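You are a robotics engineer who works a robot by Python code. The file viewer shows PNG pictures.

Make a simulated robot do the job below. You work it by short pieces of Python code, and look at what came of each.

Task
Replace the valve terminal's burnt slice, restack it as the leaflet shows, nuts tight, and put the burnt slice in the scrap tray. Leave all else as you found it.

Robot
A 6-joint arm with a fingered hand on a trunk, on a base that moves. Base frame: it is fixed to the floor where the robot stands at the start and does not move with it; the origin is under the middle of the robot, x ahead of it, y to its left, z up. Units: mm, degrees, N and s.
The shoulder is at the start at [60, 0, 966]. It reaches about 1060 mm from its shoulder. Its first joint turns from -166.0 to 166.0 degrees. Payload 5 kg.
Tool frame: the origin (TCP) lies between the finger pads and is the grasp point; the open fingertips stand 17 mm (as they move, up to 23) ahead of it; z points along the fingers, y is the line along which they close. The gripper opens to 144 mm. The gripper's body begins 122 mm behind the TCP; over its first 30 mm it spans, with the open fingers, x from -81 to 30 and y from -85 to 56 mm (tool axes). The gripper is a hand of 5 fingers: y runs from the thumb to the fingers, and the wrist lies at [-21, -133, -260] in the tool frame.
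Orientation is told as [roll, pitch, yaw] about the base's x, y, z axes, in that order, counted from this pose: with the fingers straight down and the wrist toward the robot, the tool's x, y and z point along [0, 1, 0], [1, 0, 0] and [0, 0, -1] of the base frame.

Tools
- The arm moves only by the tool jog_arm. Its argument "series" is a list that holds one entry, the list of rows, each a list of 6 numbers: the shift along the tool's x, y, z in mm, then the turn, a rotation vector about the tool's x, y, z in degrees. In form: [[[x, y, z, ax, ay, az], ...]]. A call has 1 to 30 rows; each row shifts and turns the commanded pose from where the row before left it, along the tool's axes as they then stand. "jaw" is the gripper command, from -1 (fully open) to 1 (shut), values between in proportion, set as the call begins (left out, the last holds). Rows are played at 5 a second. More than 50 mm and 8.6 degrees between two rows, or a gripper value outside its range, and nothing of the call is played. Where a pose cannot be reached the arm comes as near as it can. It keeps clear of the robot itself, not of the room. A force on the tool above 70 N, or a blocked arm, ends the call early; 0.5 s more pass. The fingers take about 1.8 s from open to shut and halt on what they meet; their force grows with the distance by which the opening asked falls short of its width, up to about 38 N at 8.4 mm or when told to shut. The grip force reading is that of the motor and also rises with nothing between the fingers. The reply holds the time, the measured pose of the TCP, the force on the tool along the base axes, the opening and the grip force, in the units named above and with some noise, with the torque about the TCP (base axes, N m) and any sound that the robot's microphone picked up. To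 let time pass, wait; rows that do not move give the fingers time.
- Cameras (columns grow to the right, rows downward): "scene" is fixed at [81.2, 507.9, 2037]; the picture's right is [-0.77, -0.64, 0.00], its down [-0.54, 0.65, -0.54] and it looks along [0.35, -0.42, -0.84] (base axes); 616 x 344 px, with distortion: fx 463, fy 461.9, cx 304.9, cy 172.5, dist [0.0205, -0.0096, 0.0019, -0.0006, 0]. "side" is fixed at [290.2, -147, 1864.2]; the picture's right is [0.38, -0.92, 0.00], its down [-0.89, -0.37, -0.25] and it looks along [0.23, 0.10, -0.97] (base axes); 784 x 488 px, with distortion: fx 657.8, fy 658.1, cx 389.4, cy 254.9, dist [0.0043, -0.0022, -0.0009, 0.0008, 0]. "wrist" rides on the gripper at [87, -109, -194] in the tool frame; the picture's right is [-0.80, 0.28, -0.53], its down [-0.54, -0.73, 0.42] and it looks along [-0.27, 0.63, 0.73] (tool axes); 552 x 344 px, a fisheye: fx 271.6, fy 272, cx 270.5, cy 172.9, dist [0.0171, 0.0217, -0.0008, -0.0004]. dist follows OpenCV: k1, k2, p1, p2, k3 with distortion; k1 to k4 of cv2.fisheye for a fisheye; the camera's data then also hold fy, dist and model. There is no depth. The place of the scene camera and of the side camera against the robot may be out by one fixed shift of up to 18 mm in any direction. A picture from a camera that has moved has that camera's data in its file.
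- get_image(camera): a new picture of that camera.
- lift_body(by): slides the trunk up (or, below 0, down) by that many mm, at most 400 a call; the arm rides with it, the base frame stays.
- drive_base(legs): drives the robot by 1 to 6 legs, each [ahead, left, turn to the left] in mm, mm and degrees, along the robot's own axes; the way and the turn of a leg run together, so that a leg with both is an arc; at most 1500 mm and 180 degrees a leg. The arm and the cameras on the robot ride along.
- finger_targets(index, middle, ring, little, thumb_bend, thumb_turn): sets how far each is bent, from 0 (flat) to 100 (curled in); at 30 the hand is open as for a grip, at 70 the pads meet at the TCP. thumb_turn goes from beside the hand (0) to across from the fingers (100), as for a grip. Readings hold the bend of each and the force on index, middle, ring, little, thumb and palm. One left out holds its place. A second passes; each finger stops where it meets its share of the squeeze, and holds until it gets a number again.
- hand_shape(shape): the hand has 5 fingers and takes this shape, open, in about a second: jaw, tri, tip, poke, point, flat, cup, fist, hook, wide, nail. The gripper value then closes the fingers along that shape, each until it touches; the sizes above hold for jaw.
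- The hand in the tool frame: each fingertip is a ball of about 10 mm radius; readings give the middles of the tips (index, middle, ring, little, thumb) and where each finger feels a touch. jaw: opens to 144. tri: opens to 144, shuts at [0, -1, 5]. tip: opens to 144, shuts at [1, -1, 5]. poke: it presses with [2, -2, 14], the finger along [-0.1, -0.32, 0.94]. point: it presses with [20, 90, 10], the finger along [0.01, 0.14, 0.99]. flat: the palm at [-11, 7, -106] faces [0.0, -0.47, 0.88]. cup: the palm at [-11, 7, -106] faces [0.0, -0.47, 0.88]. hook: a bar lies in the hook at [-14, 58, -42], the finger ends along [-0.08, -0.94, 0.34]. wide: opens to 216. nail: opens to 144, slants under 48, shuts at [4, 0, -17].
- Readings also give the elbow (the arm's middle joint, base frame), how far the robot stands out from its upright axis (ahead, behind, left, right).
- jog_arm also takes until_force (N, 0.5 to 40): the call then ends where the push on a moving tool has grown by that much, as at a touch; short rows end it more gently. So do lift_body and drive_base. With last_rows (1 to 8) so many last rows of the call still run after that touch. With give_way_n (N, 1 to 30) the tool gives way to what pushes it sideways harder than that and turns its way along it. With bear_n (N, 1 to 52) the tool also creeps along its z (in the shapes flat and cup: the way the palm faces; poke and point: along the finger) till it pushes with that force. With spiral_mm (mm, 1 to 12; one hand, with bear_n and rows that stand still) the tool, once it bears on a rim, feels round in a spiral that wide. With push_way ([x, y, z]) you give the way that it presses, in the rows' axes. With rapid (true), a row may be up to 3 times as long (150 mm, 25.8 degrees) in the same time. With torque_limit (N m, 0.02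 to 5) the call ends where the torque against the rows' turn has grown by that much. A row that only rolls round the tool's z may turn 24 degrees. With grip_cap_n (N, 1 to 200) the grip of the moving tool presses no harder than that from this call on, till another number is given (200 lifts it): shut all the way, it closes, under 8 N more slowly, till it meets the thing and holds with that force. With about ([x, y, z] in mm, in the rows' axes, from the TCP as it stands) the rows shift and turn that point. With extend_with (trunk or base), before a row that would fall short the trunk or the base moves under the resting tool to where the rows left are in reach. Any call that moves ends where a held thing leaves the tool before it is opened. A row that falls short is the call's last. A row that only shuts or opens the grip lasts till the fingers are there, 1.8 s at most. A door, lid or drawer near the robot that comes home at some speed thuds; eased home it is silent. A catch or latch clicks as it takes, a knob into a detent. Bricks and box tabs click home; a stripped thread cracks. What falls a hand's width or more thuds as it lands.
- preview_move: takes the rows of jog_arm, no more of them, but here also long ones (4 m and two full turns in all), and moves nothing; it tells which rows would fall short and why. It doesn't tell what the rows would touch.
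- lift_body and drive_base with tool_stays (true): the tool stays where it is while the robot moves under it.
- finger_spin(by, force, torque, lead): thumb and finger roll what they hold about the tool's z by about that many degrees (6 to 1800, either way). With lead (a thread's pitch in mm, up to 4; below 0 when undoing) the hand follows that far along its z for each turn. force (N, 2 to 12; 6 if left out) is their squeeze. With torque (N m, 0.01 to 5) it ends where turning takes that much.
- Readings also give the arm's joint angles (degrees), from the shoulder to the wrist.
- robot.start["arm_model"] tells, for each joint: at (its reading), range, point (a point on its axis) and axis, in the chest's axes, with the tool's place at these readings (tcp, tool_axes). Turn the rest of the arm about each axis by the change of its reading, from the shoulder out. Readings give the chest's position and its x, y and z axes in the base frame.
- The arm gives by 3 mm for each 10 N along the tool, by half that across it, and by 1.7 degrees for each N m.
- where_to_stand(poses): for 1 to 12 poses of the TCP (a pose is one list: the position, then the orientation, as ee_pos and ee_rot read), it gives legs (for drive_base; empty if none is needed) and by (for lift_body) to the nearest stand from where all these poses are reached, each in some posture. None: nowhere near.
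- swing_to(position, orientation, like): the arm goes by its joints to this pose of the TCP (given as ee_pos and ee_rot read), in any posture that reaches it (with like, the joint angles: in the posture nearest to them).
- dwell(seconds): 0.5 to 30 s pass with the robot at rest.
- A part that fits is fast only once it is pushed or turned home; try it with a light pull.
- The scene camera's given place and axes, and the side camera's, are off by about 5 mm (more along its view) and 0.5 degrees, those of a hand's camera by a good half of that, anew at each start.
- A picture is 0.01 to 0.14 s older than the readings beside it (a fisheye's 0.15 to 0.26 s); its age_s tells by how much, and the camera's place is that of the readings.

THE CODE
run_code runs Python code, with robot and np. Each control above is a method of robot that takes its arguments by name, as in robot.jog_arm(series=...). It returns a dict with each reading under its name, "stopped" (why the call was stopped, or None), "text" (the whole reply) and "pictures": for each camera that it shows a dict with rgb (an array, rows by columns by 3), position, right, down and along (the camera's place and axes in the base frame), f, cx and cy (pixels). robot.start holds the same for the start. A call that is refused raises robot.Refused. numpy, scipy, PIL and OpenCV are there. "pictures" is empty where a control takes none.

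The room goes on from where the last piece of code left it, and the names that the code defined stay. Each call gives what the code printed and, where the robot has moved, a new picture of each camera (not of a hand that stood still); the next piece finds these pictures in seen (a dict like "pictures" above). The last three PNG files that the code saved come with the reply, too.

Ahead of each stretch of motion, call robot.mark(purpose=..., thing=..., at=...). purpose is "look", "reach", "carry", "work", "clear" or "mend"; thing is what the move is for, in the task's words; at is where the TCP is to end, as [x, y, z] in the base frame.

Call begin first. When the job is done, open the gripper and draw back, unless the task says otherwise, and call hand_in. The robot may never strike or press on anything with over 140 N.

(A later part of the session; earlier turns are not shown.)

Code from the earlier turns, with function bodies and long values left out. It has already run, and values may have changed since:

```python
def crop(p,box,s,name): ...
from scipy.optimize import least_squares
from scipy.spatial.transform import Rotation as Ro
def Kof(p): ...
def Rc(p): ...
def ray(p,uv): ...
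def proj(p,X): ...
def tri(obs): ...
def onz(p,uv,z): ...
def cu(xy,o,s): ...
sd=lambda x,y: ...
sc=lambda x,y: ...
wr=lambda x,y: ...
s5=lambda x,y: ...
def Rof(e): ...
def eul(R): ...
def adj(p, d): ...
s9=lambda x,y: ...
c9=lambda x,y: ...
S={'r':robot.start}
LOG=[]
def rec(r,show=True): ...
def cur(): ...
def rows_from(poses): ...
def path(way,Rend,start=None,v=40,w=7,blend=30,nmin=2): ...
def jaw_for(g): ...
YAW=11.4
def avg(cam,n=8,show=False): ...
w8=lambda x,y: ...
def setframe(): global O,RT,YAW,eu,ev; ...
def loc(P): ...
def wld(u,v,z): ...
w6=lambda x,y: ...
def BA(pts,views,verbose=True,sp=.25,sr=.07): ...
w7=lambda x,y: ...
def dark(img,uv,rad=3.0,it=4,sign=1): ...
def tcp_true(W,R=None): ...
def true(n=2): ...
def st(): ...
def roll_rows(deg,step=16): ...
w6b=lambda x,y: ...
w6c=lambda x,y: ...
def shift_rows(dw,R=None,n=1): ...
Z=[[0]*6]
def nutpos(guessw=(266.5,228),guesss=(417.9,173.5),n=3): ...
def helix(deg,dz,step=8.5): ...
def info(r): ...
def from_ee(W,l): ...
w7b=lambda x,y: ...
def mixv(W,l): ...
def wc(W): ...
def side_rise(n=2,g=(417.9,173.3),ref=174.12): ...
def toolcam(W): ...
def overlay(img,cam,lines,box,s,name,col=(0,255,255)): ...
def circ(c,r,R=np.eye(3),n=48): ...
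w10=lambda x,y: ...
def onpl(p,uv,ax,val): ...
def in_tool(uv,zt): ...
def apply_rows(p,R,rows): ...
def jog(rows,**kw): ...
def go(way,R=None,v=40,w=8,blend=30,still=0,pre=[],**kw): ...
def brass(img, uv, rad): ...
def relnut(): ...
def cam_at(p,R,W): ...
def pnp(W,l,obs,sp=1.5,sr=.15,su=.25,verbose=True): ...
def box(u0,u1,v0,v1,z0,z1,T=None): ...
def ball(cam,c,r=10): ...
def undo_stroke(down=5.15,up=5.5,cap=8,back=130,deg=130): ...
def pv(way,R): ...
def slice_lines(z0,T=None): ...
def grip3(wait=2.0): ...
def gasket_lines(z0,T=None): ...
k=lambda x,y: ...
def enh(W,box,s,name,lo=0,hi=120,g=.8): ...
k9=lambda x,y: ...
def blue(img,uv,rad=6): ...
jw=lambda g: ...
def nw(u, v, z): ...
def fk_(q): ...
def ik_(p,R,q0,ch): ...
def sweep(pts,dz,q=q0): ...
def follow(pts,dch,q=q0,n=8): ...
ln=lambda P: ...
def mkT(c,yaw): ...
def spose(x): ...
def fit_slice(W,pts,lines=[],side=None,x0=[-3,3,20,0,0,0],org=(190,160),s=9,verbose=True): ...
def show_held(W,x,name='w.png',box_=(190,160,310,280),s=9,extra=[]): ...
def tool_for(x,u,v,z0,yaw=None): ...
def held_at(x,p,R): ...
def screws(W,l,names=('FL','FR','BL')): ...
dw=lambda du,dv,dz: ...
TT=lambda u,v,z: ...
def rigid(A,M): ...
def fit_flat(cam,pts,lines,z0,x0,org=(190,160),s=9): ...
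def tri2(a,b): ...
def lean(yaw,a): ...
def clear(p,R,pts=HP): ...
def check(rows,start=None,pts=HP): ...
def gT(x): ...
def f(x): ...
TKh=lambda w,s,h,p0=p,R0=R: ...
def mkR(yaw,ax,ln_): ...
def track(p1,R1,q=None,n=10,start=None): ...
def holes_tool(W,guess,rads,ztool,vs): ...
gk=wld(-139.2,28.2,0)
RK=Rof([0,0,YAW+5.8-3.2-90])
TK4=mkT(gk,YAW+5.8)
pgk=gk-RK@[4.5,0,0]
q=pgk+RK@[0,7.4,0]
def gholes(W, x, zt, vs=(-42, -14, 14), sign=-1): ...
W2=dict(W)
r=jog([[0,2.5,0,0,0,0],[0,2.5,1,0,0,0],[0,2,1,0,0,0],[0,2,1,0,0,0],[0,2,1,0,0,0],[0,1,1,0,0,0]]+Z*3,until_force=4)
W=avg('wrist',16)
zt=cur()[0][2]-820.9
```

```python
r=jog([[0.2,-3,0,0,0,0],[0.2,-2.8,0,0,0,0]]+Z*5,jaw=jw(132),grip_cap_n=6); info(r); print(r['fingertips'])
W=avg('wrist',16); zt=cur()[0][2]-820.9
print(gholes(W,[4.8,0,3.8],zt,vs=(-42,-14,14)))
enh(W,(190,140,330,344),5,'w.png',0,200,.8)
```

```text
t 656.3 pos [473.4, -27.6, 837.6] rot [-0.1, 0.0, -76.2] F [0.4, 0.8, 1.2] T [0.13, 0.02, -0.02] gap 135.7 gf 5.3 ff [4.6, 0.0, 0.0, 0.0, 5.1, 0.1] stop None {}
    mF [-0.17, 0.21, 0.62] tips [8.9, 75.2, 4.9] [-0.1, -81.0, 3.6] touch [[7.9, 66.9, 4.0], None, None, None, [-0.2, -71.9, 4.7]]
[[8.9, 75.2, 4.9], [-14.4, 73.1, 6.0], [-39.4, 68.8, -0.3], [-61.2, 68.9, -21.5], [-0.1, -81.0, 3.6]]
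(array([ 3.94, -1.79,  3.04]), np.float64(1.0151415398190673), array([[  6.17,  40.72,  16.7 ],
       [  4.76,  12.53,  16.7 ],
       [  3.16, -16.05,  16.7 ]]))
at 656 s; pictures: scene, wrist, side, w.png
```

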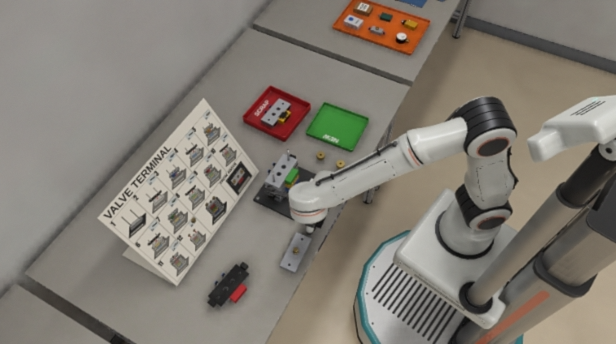

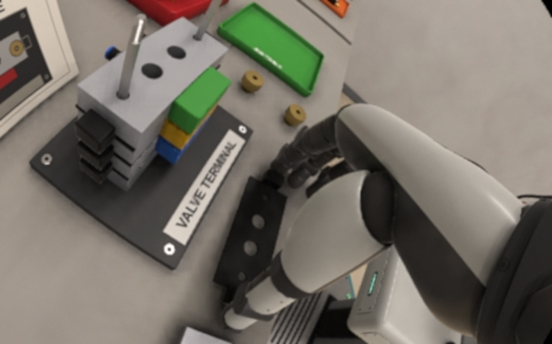

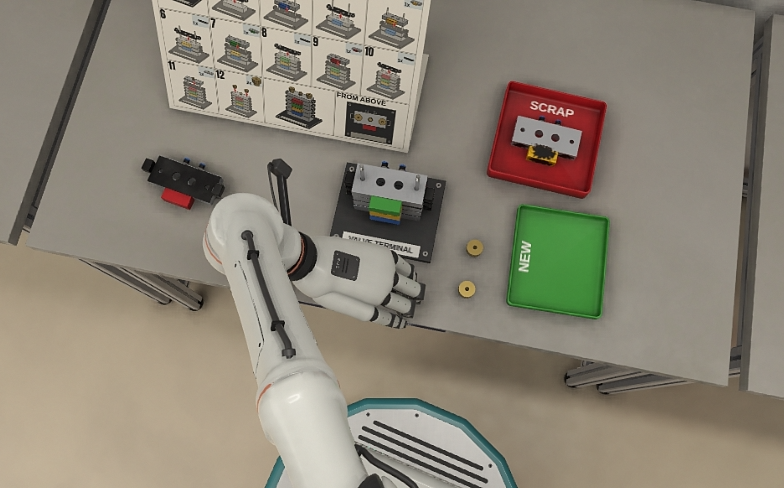

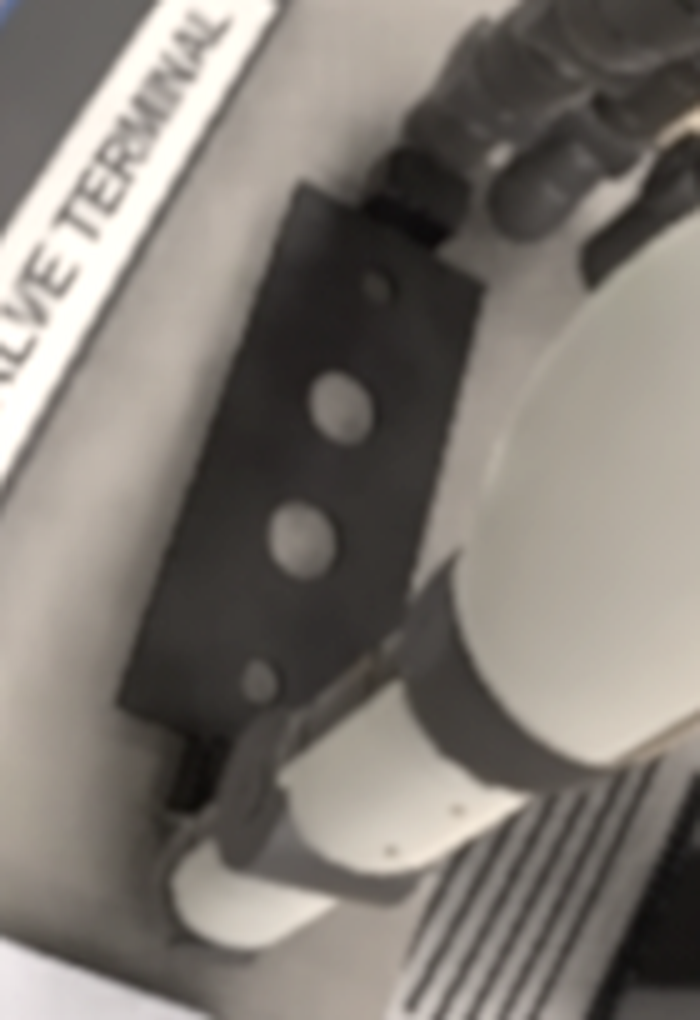

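```python
W=avg('wrist',4); Sd=avg('side',4); Sc=avg('scene',4)
crop(W,(0,0,552,344),2,'w.png'); crop(Sd,(200,40,600,400),3,'s.png'); crop(Sc,(100,40,500,344),3,'c.png')
print(cur(), S['r'].keys())
```

```text
(array([473.4, -27.6, 837.6]), array([[ 0.97,  0.24, -0.  ],
       [ 0.24, -0.97, -0.  ],
       [-0.  ,  0.  , -1.  ]])) dict_keys(['stopped', 'text', 'time', 'ee_pos', 'ee_rot', 'force', 'mean force', 'wrist_torque', 'finger_gap', 'grasp_force', 'shape', 'bend', 'finger forces', 'fingertips', 'touch', 'joint angles', 'elbow', "joints allow a turn about the tool's z of", 'trunk travel left (down, up)', 'robot x, y, heading', 'stands out', 'chest position', 'chest axes', 'pictures'])
at 656 s; pictures: w.png, s.png, c.png
```

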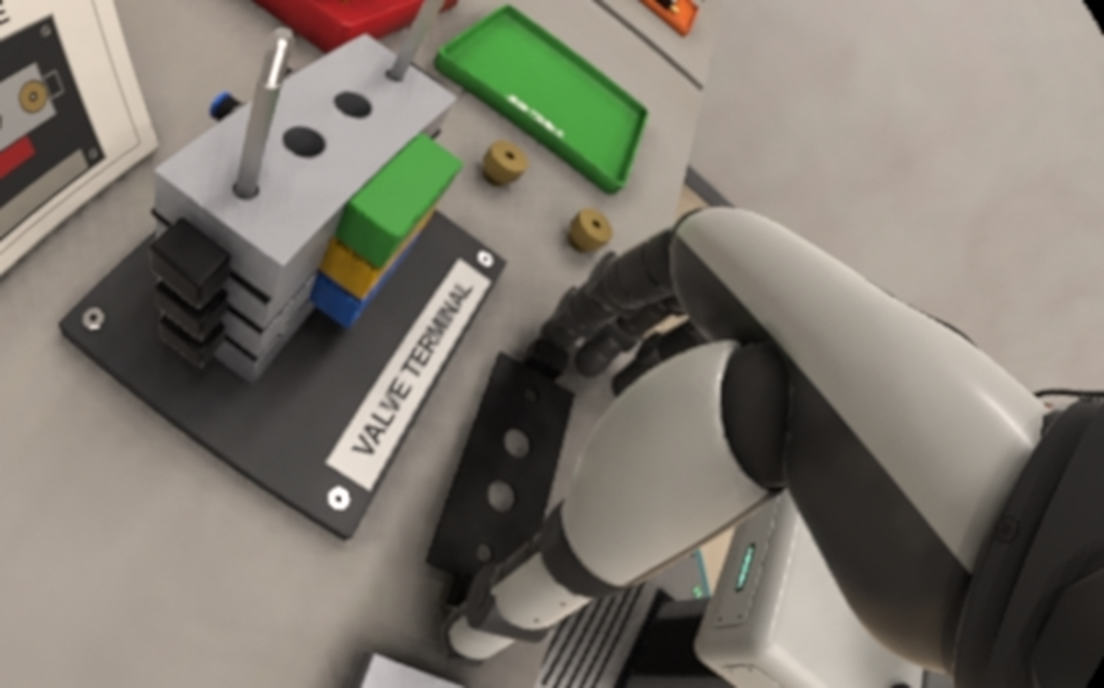

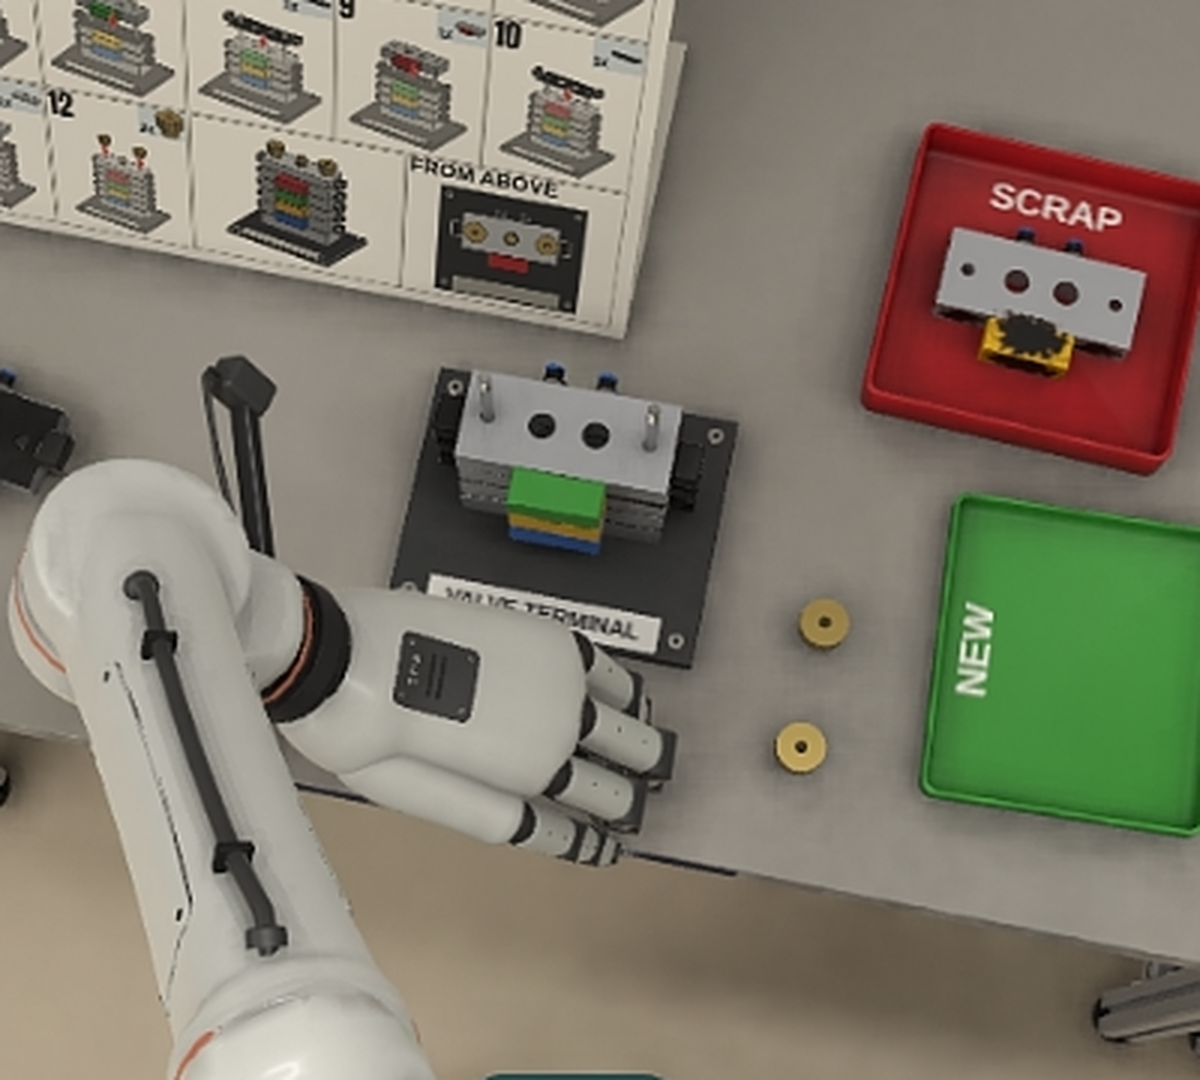

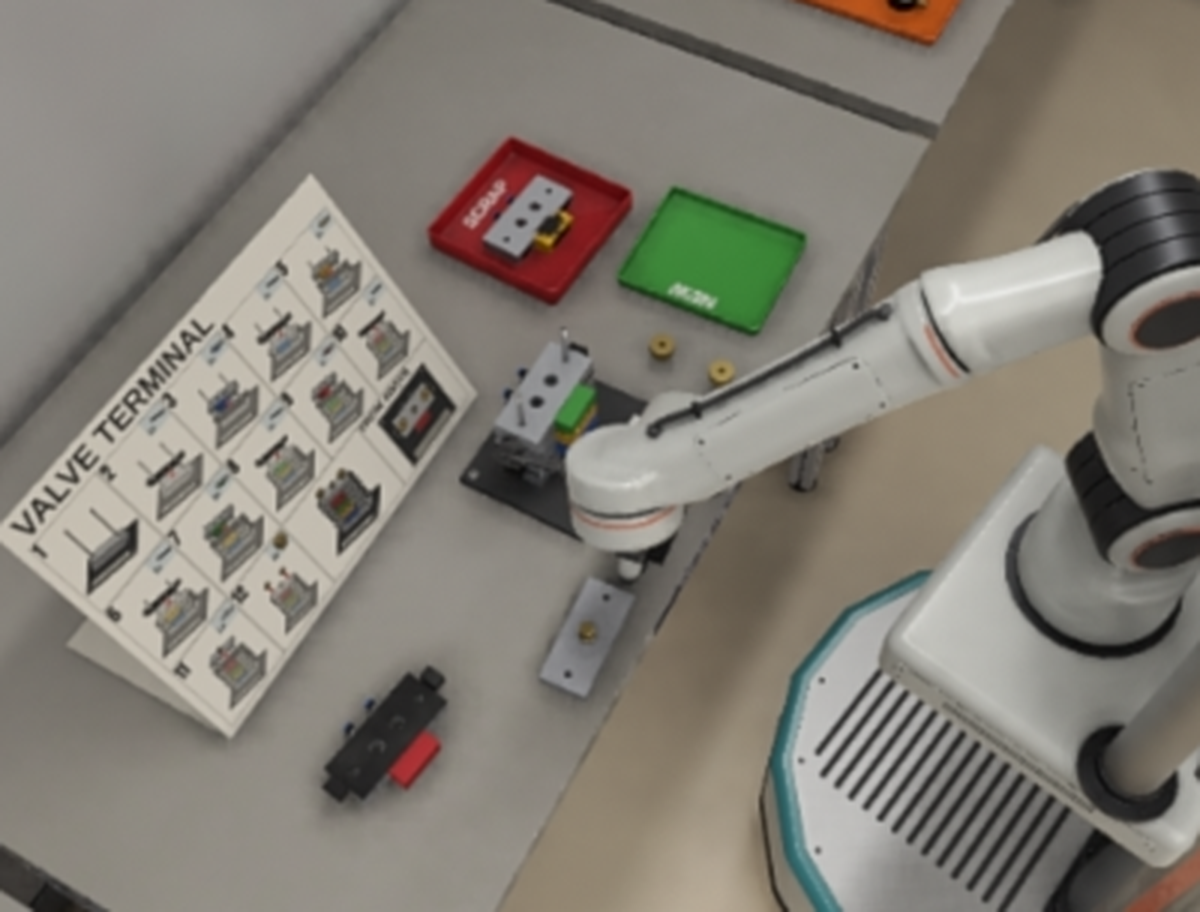

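```python
S['cmd']=cur()
p,R=cur()
robot.mark(purpose='carry',thing='gasket',at=[float(x) for x in wld(0,0,932)])
r=jog([[0,0,-1.5,0,0,0],[0,0,-3,0,0,0],[0,0,-5,0,0,0],[0,0,-6,0,0,0],[0,0,-4.5,0,0,0]]+Z*3); info(r)
W=avg('wrist',4)
print(gholes(W,[4.2,-2.2,3.0],15.5))
enh(W,(180,130,360,340),5,'w.png',0,150)
```

```text
t 658.4 pos [471.4, -29.7, 858.6] rot [-0.1, -0.1, -76.2] F [1.2, -0.2, -0.2] T [0.02, 0.03, -0.01] gap 135.1 gf 2.7 ff [5.7, 0.0, 0.0, 0.1, 5.5, 0.0] stop None {}
    mF [-0.03, 0.07, 0.07] tips [7.4, 75.2, 4.6] [-0.1, -81.0, 3.6] touch [[8.2, 68.2, 4.1], None, None, None, [0.1, -72.1, 6.1]]
(array([ 2.52, -2.14,  4.6 ]), np.float64(1.0182069168161019), array([[  6.11,  40.47,  15.5 ],
       [  3.33,  12.11,  15.5 ],
       [  1.54, -16.37,  15.5 ]]))
at 658 s; pictures: scene, wrist, side, w.png
```

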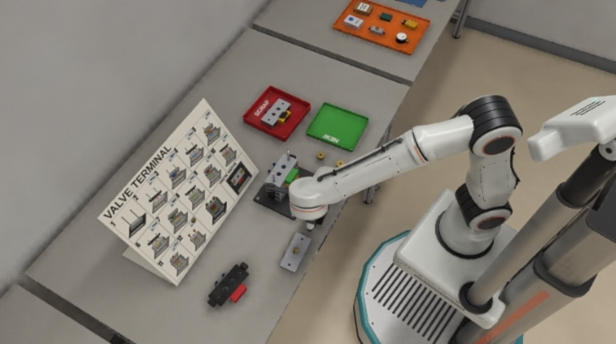

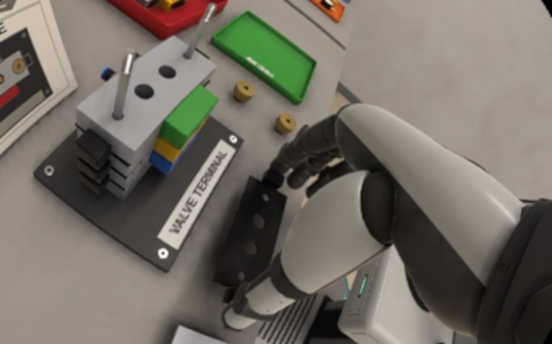

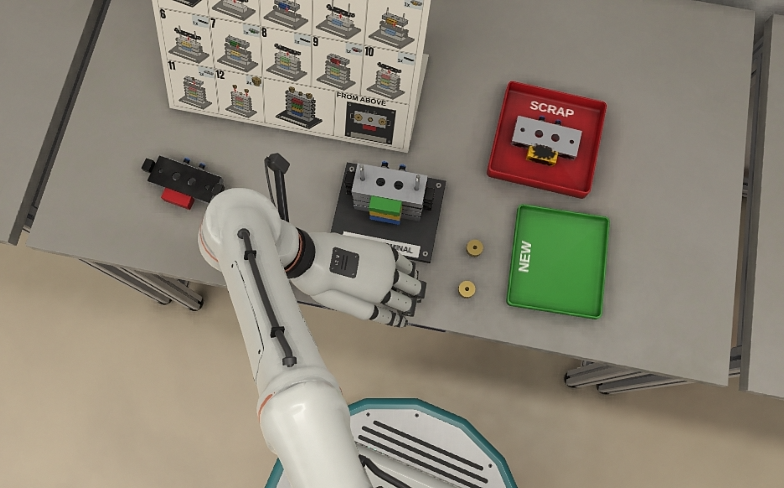

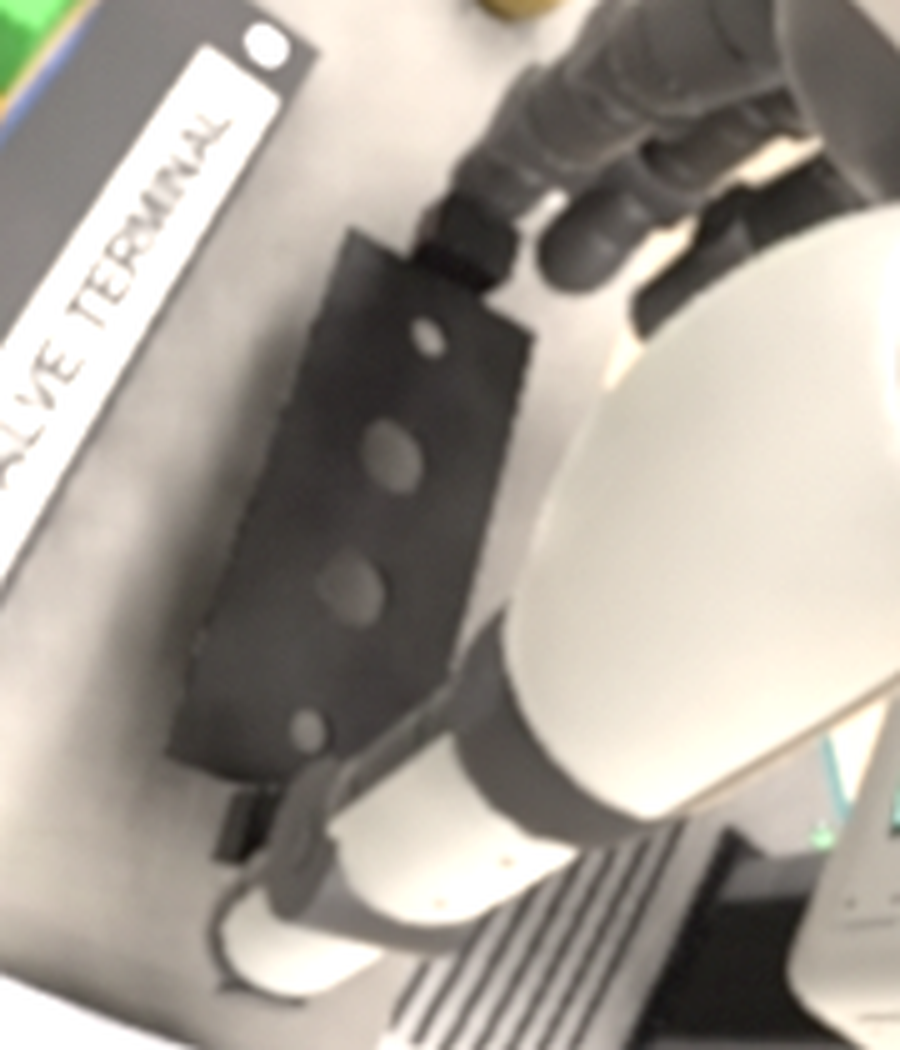

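```python
def gfit(W,pts,org,s,x0=[3,-2,15.5,0,0,-4],verbose=True):
    # gasket frame: a along tool x, b along tool y, c along tool z (down); points on the top face c=0
    tc=cam_at(np.zeros(3),np.eye(3),W)
    P=np.array([a for a,_ in pts],float); U=np.array([cu(b,org,s) for _,b in pts])
    def f(x):
        Rr=Ro.from_rotvec(np.radians(x[3:])).as_matrix(); return (proj(tc,P@Rr.T+x[:3])-U).ravel()
    sol=least_squares(f,x0); cov=np.linalg.inv(sol.jac.T@sol.jac)*max(.25,np.std(sol.fun))**2
    if verbose: print('x',sol.x,'sd',np.sqrt(np.diag(cov)),'res',np.round(sol.fun,1))
    return sol.x
pts=[((0,42,1),(428,337)),((0,14,1),(393,456)),((0,-14,1),(353,588)),((0,-42,1),(308,731)),((23.7,55,1),(350,228)),((-23.7,55,0),(533,333)),((23.7,-55,1),(165,755))]
xg=gfit(W,pts,(180,130),5)
```

```text
x [ 3.54 -1.58 15.43 -2.59  2.23 -4.76] sd [0.5  0.61 1.35 0.77 0.72 0.28] res [-0.1 -0.3 -0.3  0.2 -0.3  0.3  0.1  0.2 -0.2 -0.2  0.4  0.2  0.4 -0.4]
at 658 s; pictures: none, as the robot has not moved
```

```python
print(loc(cur()[0]))
gc=np.array([3.0,-2.0]); ga=4.7
RK=Rof([0,0,YAW-90-ga])
tgt=wld(0,0.2,992)-RK@[gc[0],gc[1],0]
S['cmd']=cur()
l0=loc(cur()[0])
way=[wld(l0[0]+15,l0[1],930),wld(-75,0,1000),tgt]
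rows=path(way,RK,start=S['cmd'],v=20,w=3,blend=40)
print(len(rows)); 
p,R=S['cmd']
for row in rows:
    p,R=apply_rows(p,R,[row]); print(np.round(loc(p)),end=' ')
check(rows)
print(robot.preview_move(series=[rows])['text'][:300])
```

```text
[-142.53   14.95  858.6 ]
15
[-141.   15.  864.] [-139.   15.  876.] [-135.   15.  893.] [-131.   15.  909.] [-125.   13.  926.] [-117.   12.  941.] [-108.    9.  956.] [-98.   7. 969.] [-86.   4. 982.] [-72.   2. 991.] [-55.   0. 995.] [-38.  -1. 996.] [-20.  -1. 994.] [ -8.  -1. 993.] [ -3.  -2. 992.] {'leaflet': (149.3, (0, -91, -2), 14), 'rods': (39.7, (0, -91, -2), 14), 'stack': (62.7, (9, 90, 0), 5), 'fit': (112.6, (0, -91, -2), 14), 'table': (30.9, (-16, 90, 2), 0)}
every row is in reach
fingertips at the last pose, as now bent (base frame): [[629.0, -92.0, 987.0], [605.0, -91.0, 986.0], [581.0, -91.0, 992.0], [559.0, -94.0, 1013.0], [603.0, 62.0, 989.0]]
at 658 s; pictures: scene, wrist, side
```

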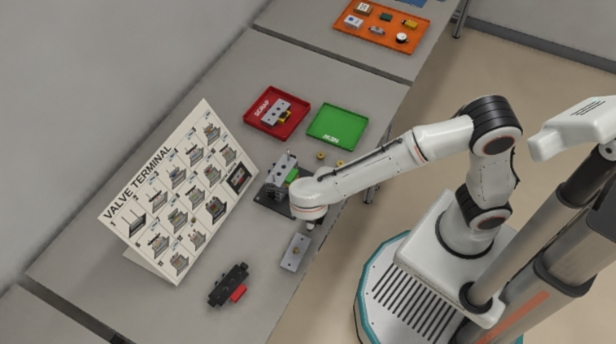

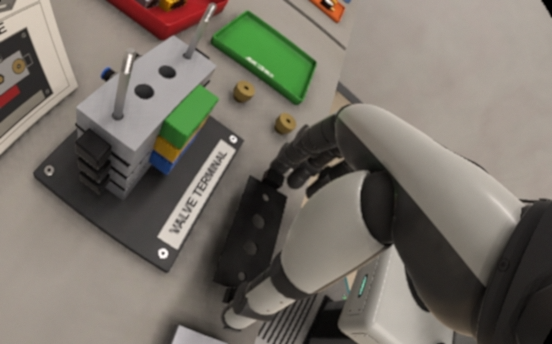

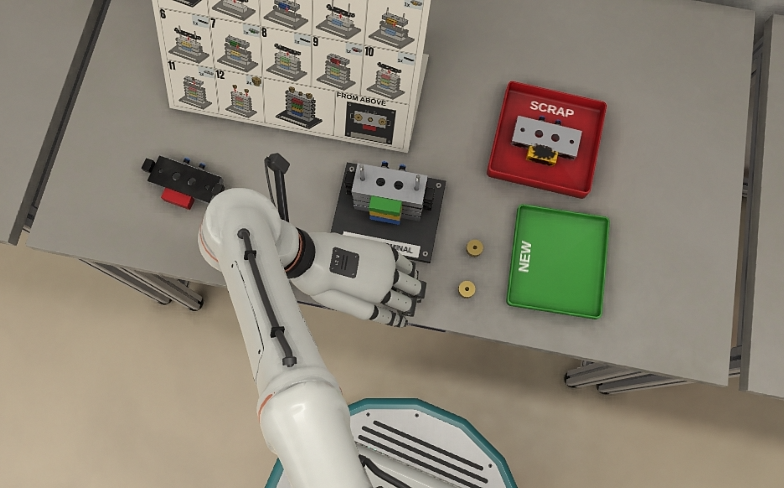

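```python
r=jog(rows+Z*3); info(r)
W=avg('wrist',6)
enh(W,(180,130,360,340),5,'w.png',0,200)
crop(W,(0,0,552,344),2,'w2.png')
```

```text
t 662.5 pos [612.7, -17.5, 991.8] rot [0.3, -0.1, -82.9] F [0.1, -0.1, -0.3] T [0.02, 0.0, 0.01] gap 128.6 gf 5.5 ff [4.5, 0.1, 0.0, 0.0, 4.2, 0.1] stop None {}
    mF [0.03, 0.11, -0.27] tips [9.1, 74.9, 4.3] [-0.5, -82.0, 3.2] touch [[8.4, 67.5, 3.6], None, None, None, [0.2, -73.7, 5.7]]
at 662 s; pictures: scene, wrist, side, w.png, w2.png
```

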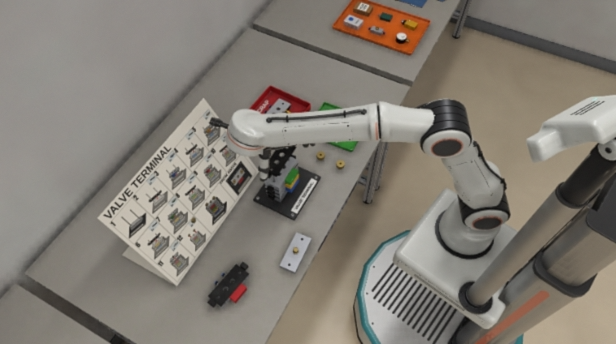

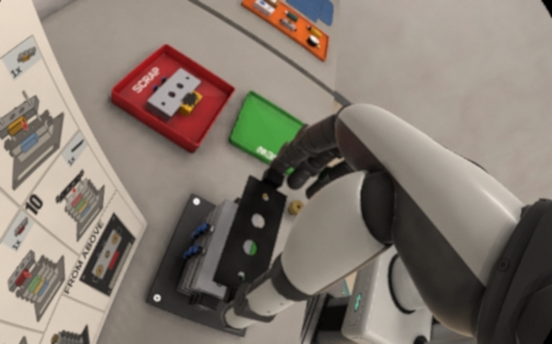

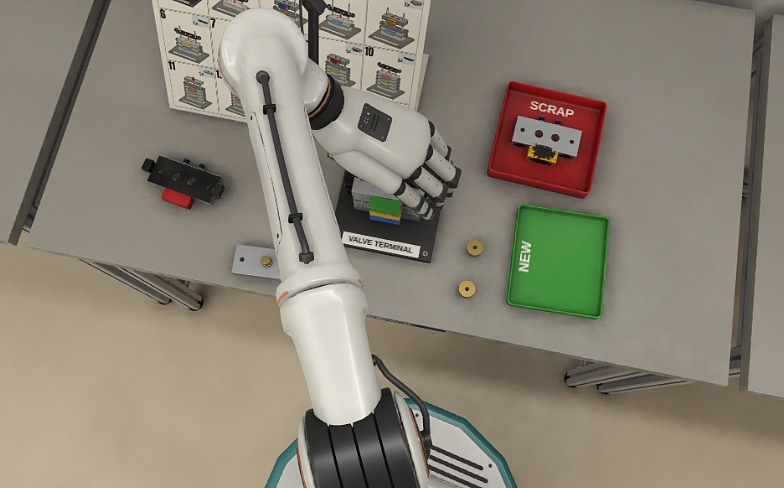

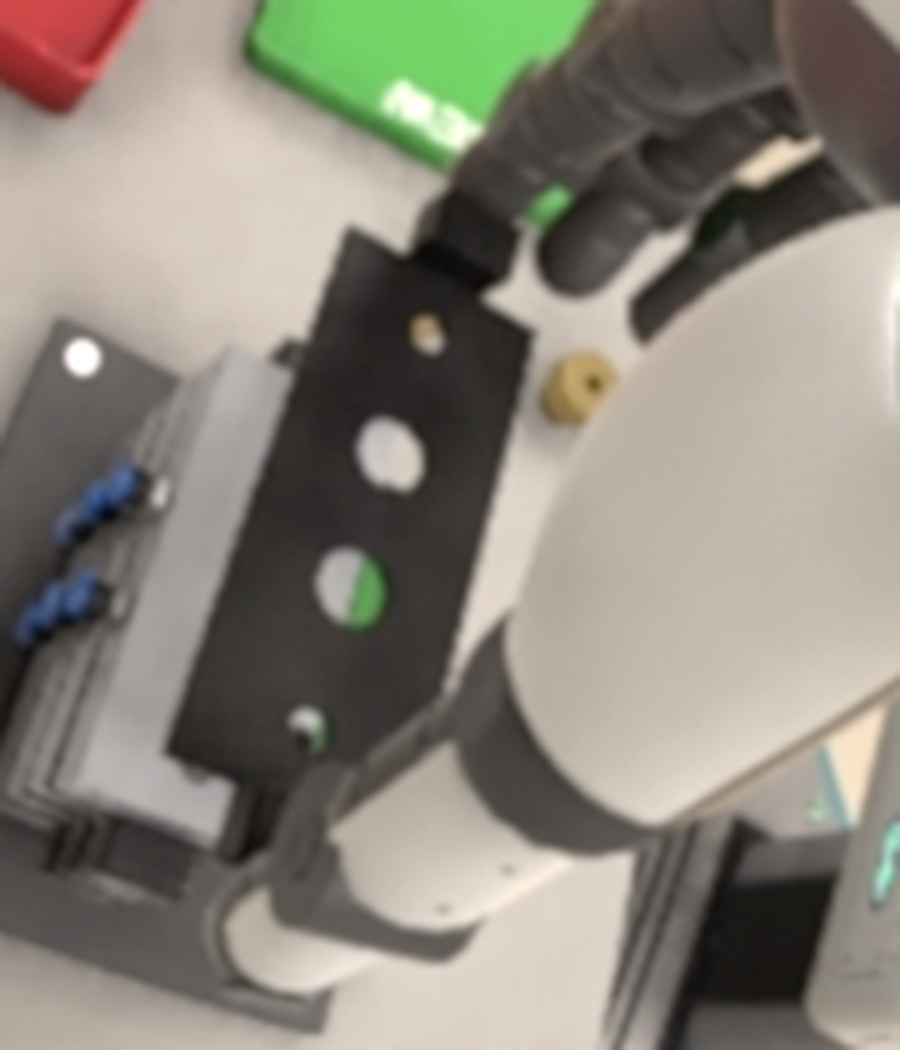

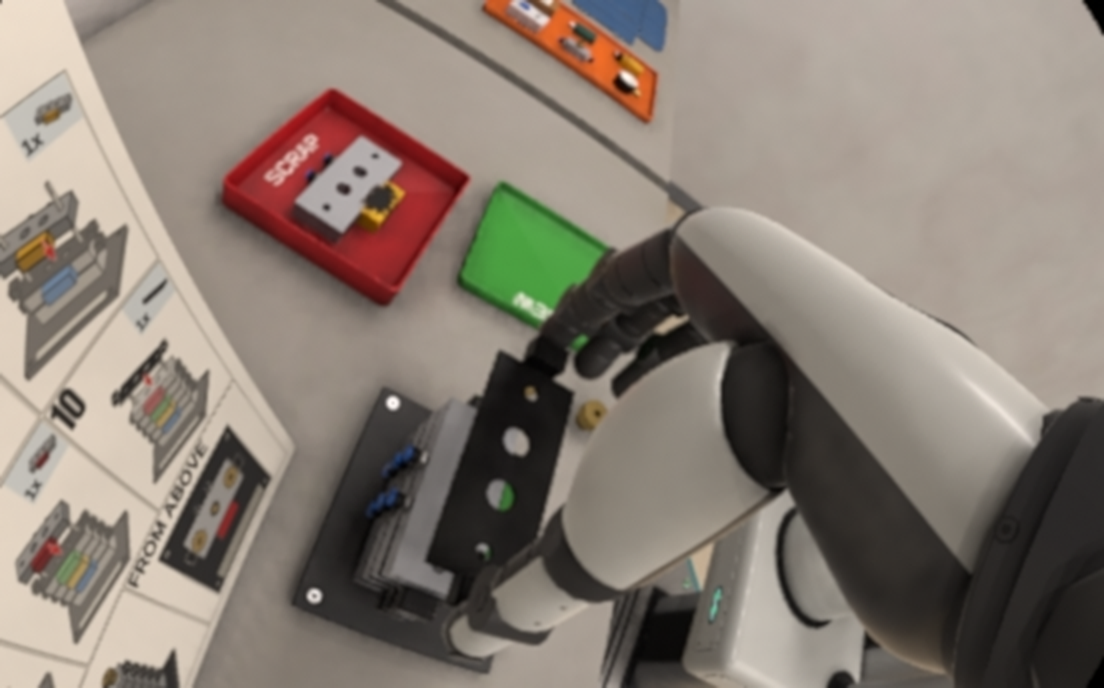

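```python
pts=[((0,42,1),(427,335)),((0,14,1),(391,455)),((0,-14,1),(351,587)),((0,-42,1),(307,730)),((23.7,55,1),(349,226)),((-23.7,55,0),(533,332)),((23.7,-55,1),(166,754))]
xg=gfit(W,pts,(180,130),5)
l=dict(ee_pos=W['ee'][:3],ee_rot=W['ee'][3:]) if 'ee' in W else S['r']
ob=screws(W,l,('BR','BL')); print(ob)
pp,RR=pnp(W,l,ob)
tc=cam_at(np.zeros(3),np.eye(3),W)
def on_t(uv,zt):
    o,d=ray(tc,uv); return o+d*(zt-o[2])/d[2]
for zt in (15.5,16.5,17.5):
    H=[on_t(cu(b,(180,130),5),zt) for _,b in pts[:4]]
    print(zt,[np.round(h[:2],1) for h in H],np.linalg.norm(H[0]-H[3]),[np.round(loc(pp+RR@h),1) for h in (H[0],H[3])])
Rr=Ro.from_rotvec(np.radians(xg[3:])).as_matrix()
print([loc(pp+RR@(xg[:3]+Rr@[0,s*42,2])) for s in (1,-1)])
c=cam_at(pp,RR,W)
rods=[np.array([wld(3*np.cos(t),v+3*np.sin(t),z) for t in np.linspace(0,6.3,20)]) for v in (42,-42) for z in (916,966.5)]
overlay(W,c,slice_lines(897)+rods,(140,170,300,340),6,'w.png')
```

```text
x [ 3.5  -1.12 16.22 -3.16  2.7  -5.06] sd [0.46 0.55 1.23 0.72 0.66 0.26] res [-0.  -0.2 -0.2  0.1 -0.1  0.3  0.1  0.1 -0.1 -0.1  0.2  0.1  0.2 -0.3]
[('BR', array([196.01, 201.  ])), ('BL', array([156.76, 297.39]))]
pnp corr [ 0.1   0.33 -0.92  0.02  0.01 -0.02] res [-0.01  0.1  -0.01 -0.07]
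15.5 [array([ 6.8, 41. ]), array([ 5. , 12.5]), array([  3.3, -15.8]), array([  1.7, -44.1])] 85.22100921332022 [array([  2.4, -42.1, 975.5]), array([  3.6,  43.1, 975.3])]
16.5 [array([ 6.4, 41.7]), array([ 4.6, 13.1]), array([  2.9, -15.4]), array([  1.3, -43.7])] 85.61766940252976 [array([  1.9, -42.8, 974.5]), array([  3.2,  42.8, 974.3])]
17.5 [array([ 6.1, 42.4]), array([ 4.2, 13.7]), array([  2.5, -14.9]), array([  0.9, -43.4])] 86.01432959173935 [array([  1.5, -43.5, 973.5]), array([  2.8,  42.5, 973.3])]
[array([  2.8 , -41.89, 975.16]), array([  1.83,  41.96, 970.22])]
at 662 s; pictures: w.png
```

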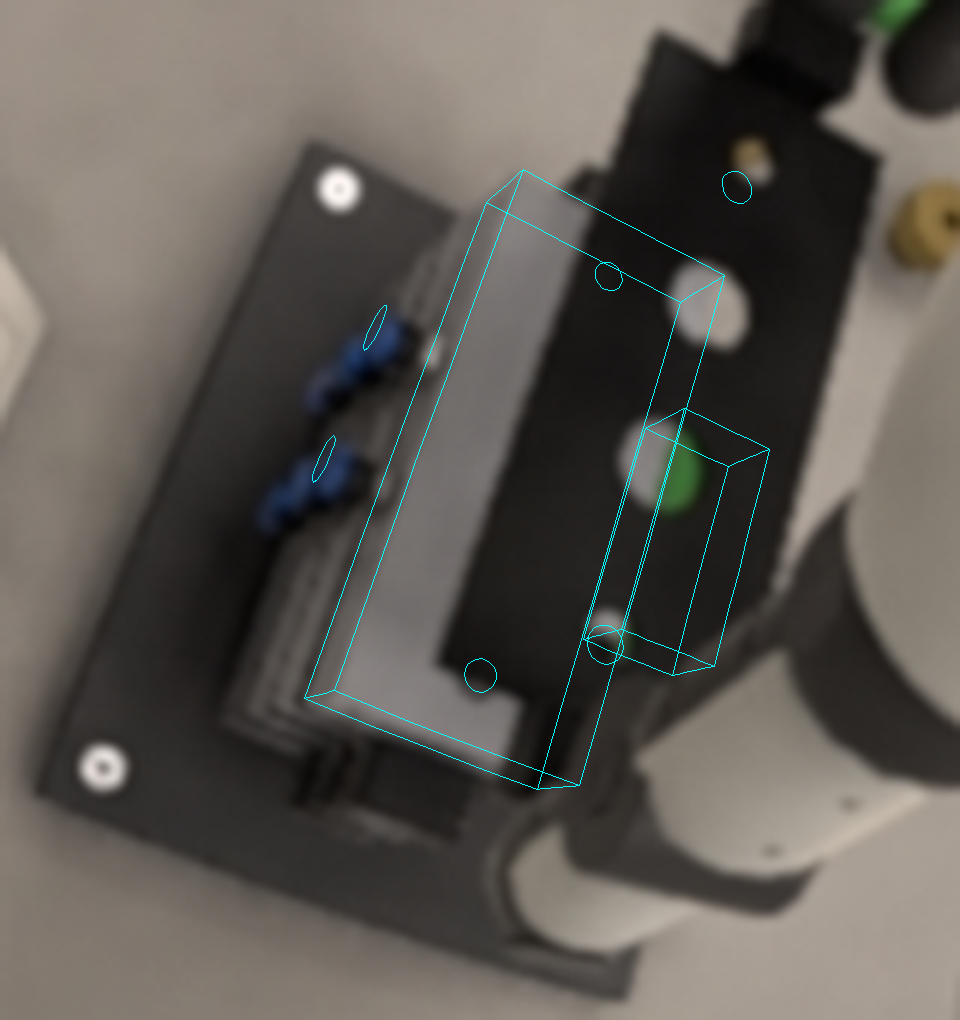

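```python
S['cmd']=cur()
p,R=cur()
robot.mark(purpose='carry',thing='gasket',at=[float(x) for x in wld(-3,-2,932)])
r=go(p+dw(-2.6,0,-3.0),v=2,still=3); info(r)
def glook(n=6):
    W=avg('wrist',n); l=dict(ee_pos=W['ee'][:3],ee_rot=W['ee'][3:]) if 'ee' in W else S['r']
    ob=screws(W,l,('BR','BL')); pp,RR=pnp(W,l,ob); c=cam_at(pp,RR,W)
    Rr=Ro.from_rotvec(np.radians(xg[3:])).as_matrix()
    print('tcp',loc(pp),[loc(pp+RR@(xg[:3]+Rr@[0,s*42,2])) for s in (1,-1)])
    print([np.round(loc(pp+RR@on_t(cu(b,(180,130),5),15.5)),1) for _,b in (pts[0],pts[3])])
    rods=[np.array([wld(3*np.cos(t),v+3*np.sin(t),z) for t in np.linspace(0,6.3,20)]) for v in (42,-42) for z in (966.5,)]
    a=(np.clip(W['rgb']/200.,0,1)**.8*255).astype(np.uint8)
    overlay(a,c,rods,(220,180,290,295),9,'w.png'); crop(a,(220,180,290,295),9,'w2.png')
    return W,pp,RR
W,pp,RR=glook()
```

```text
t 663.6 pos [609.3, -19.0, 989.5] rot [0.3, -0.1, -82.9] F [0.1, 0.3, 0.0] T [-0.01, 0.04, 0.01] gap 128.0 gf 1.3 ff [3.2, 0.0, 0.0, 0.1, 2.9, 0.0] stop None {}
    mF [0.06, -0.04, 0.01] tips [9.8, 73.6, 5.0] [-0.5, -82.0, 3.2] touch [[9.1, 66.2, 4.9], None, None, None, [0.2, -73.4, 6.1]]
pnp corr [ 0.91  1.29 -1.09  0.05 -0.01  0.01] res [-0.06  0.07 -0.01 -0.04]
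tcp [ -4.08  -0.7  988.41] [array([  0.19, -41.91, 972.67]), array([ -0.82,  41.94, 967.76])]
[array([ -0.3, -42.1, 973. ]), array([  1. ,  43.1, 972.9])]
at 664 s; pictures: scene, wrist, side, w.png, w2.png
```

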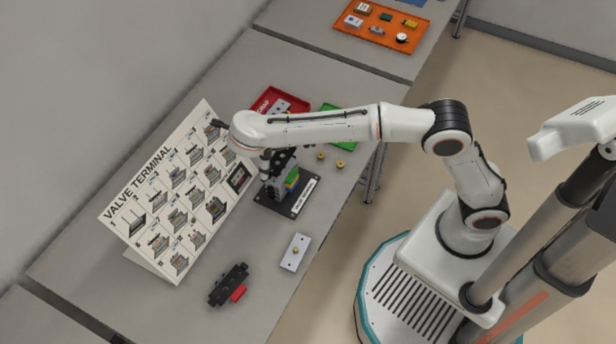

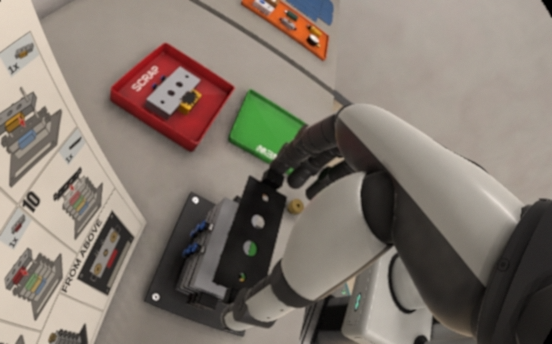

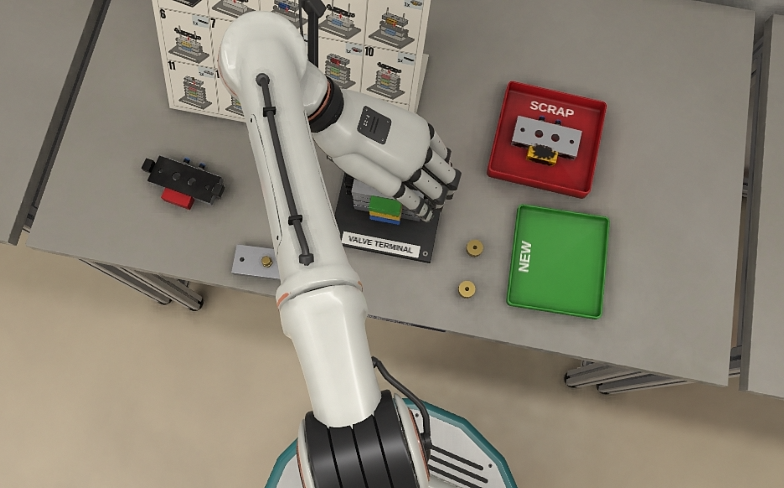

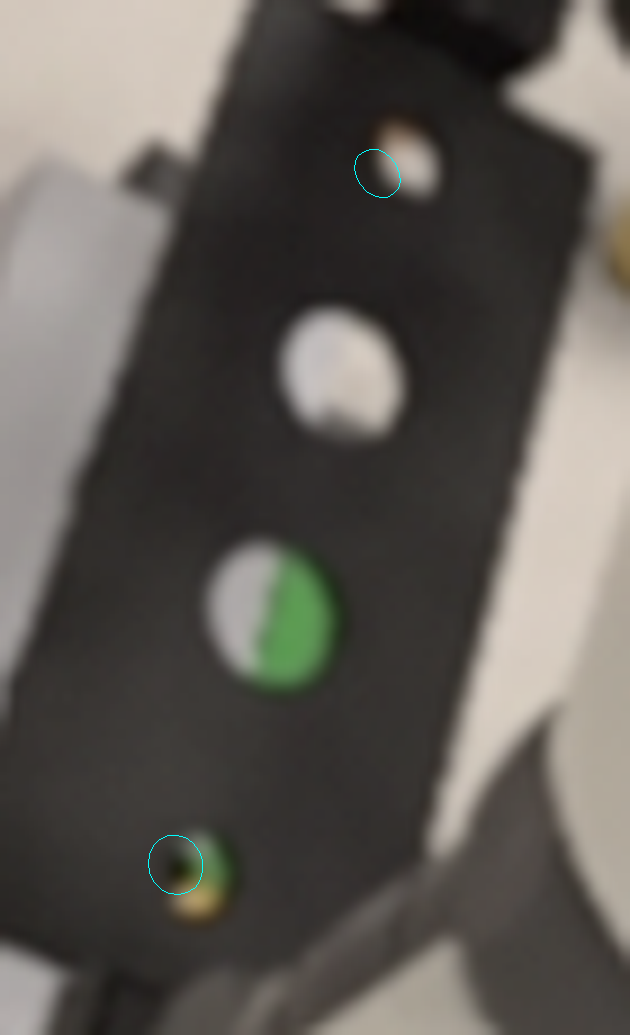

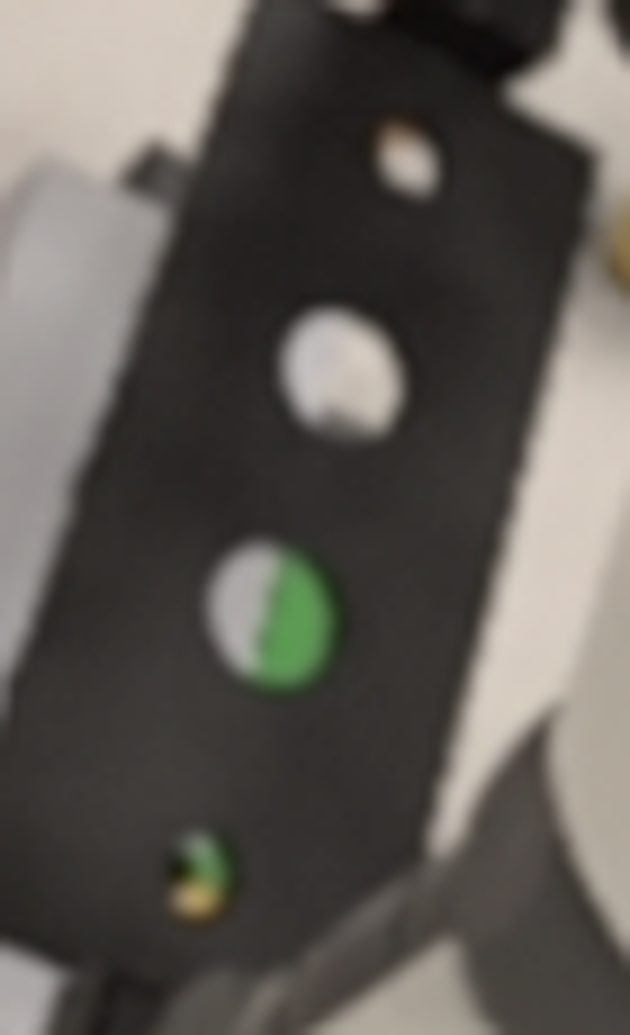

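```python
enh(W,(180,130,360,340),5,'w.png',0,200)
for i in range(3):
    q=robot.get_image(camera='wrist'); print({k:q[k] for k in q if k in('finger forces','fingertips','touch','time','finger_gap')})
print([ (l['time'],l['finger forces'],l['finger_gap'],l['bend']) for l in LOG[-5:]])
for g_,rad in (((258,221),9),((250,248),9.5)):
    print(dark(W['rgb'],g_,rad=rad,it=8,sign=-1))
```

```text
{}
{}
{}
[(654.4, [0.0, 0.0, 0.0, 0.1, 0.0, 0.1], 152.4, [30.0, 29.0, 28.0, 28.0, 37.0, 97.0]), (656.3, [4.6, 0.0, 0.0, 0.0, 5.1, 0.1], 135.7, [34.0, 35.0, 38.0, 39.0, 32.0, 97.0]), (658.4, [5.7, 0.0, 0.0, 0.1, 5.5, 0.0], 135.1, [34.0, 35.0, 38.0, 39.0, 33.0, 98.0]), (662.5, [4.5, 0.1, 0.0, 0.0, 4.2, 0.1], 128.6, [35.0, 35.0, 38.0, 40.0, 33.0, 98.0]), (663.6, [3.2, 0.0, 0.0, 0.1, 2.9, 0.0], 128.0, [35.0, 35.0, 38.0, 40.0, 34.0, 98.0])]
[257.51 220.88]
[248.09 247.42]
at 664 s; pictures: w.png
```

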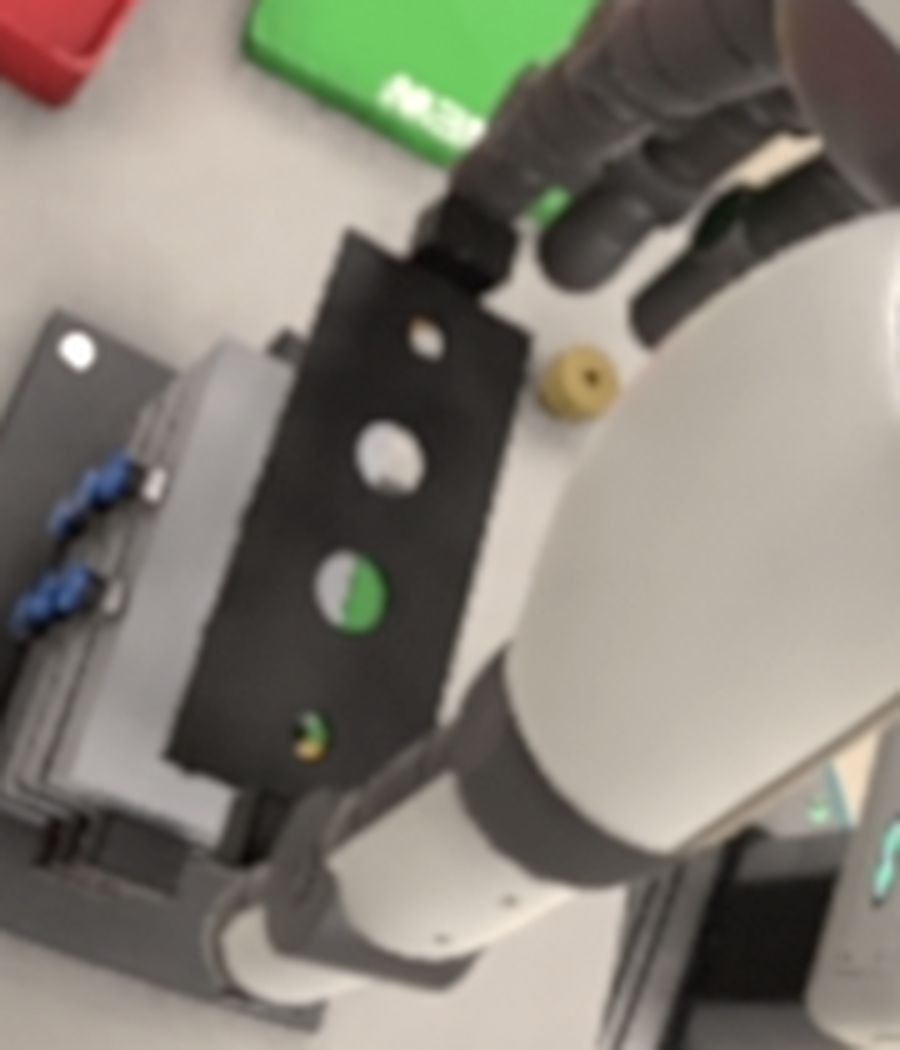

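```python
p,R=S['cmd']
rows=rows_from([(p,R),(p+dw(0.2,-1.2,0),R)])+Z+[[0,0,2.5,0,0,0]]*5
rows=rows_from([(p,R),(p+dw(0.2,-1.2,0),R),(p+dw(0.2,-1.2,-1),R)]+[(p+dw(0.2,-1.2,-1-2.5*i),R) for i in range(1,6)])
r=jog(rows+Z*2,until_force=1.8); info(r)
W,pp,RR=glook(3)
```

```text
t 665.6 pos [609.9, -20.4, 974.9] rot [0.3, -0.1, -82.9] F [0.2, 0.3, 0.1] T [0.04, 0.01, -0.01] gap 128.3 gf 0.8 ff [3.1, 0.0, 0.0, 0.1, 2.7, 0.0] stop None {}
    mF [0.18, 0.19, -0.2] tips [8.4, 75.2, 5.0] [-0.5, -82.0, 3.2] touch [[7.4, 65.3, 4.3], None, None, None, [-0.1, -72.7, 6.2]]
pnp corr [ 0.44  1.34 -0.09  0.02 -0.01 -0.05] res [ 0.08  0.02 -0.1   0.01]
tcp [ -4.22  -2.05 974.81] [array([  0.01, -43.27, 959.09]), array([ -0.92,  40.58, 954.14])]
[array([ -0.4, -43.5, 959.4]), array([  0.9,  41.7, 959.3])]
at 666 s; pictures: scene, wrist, side, w.png, w2.png
```

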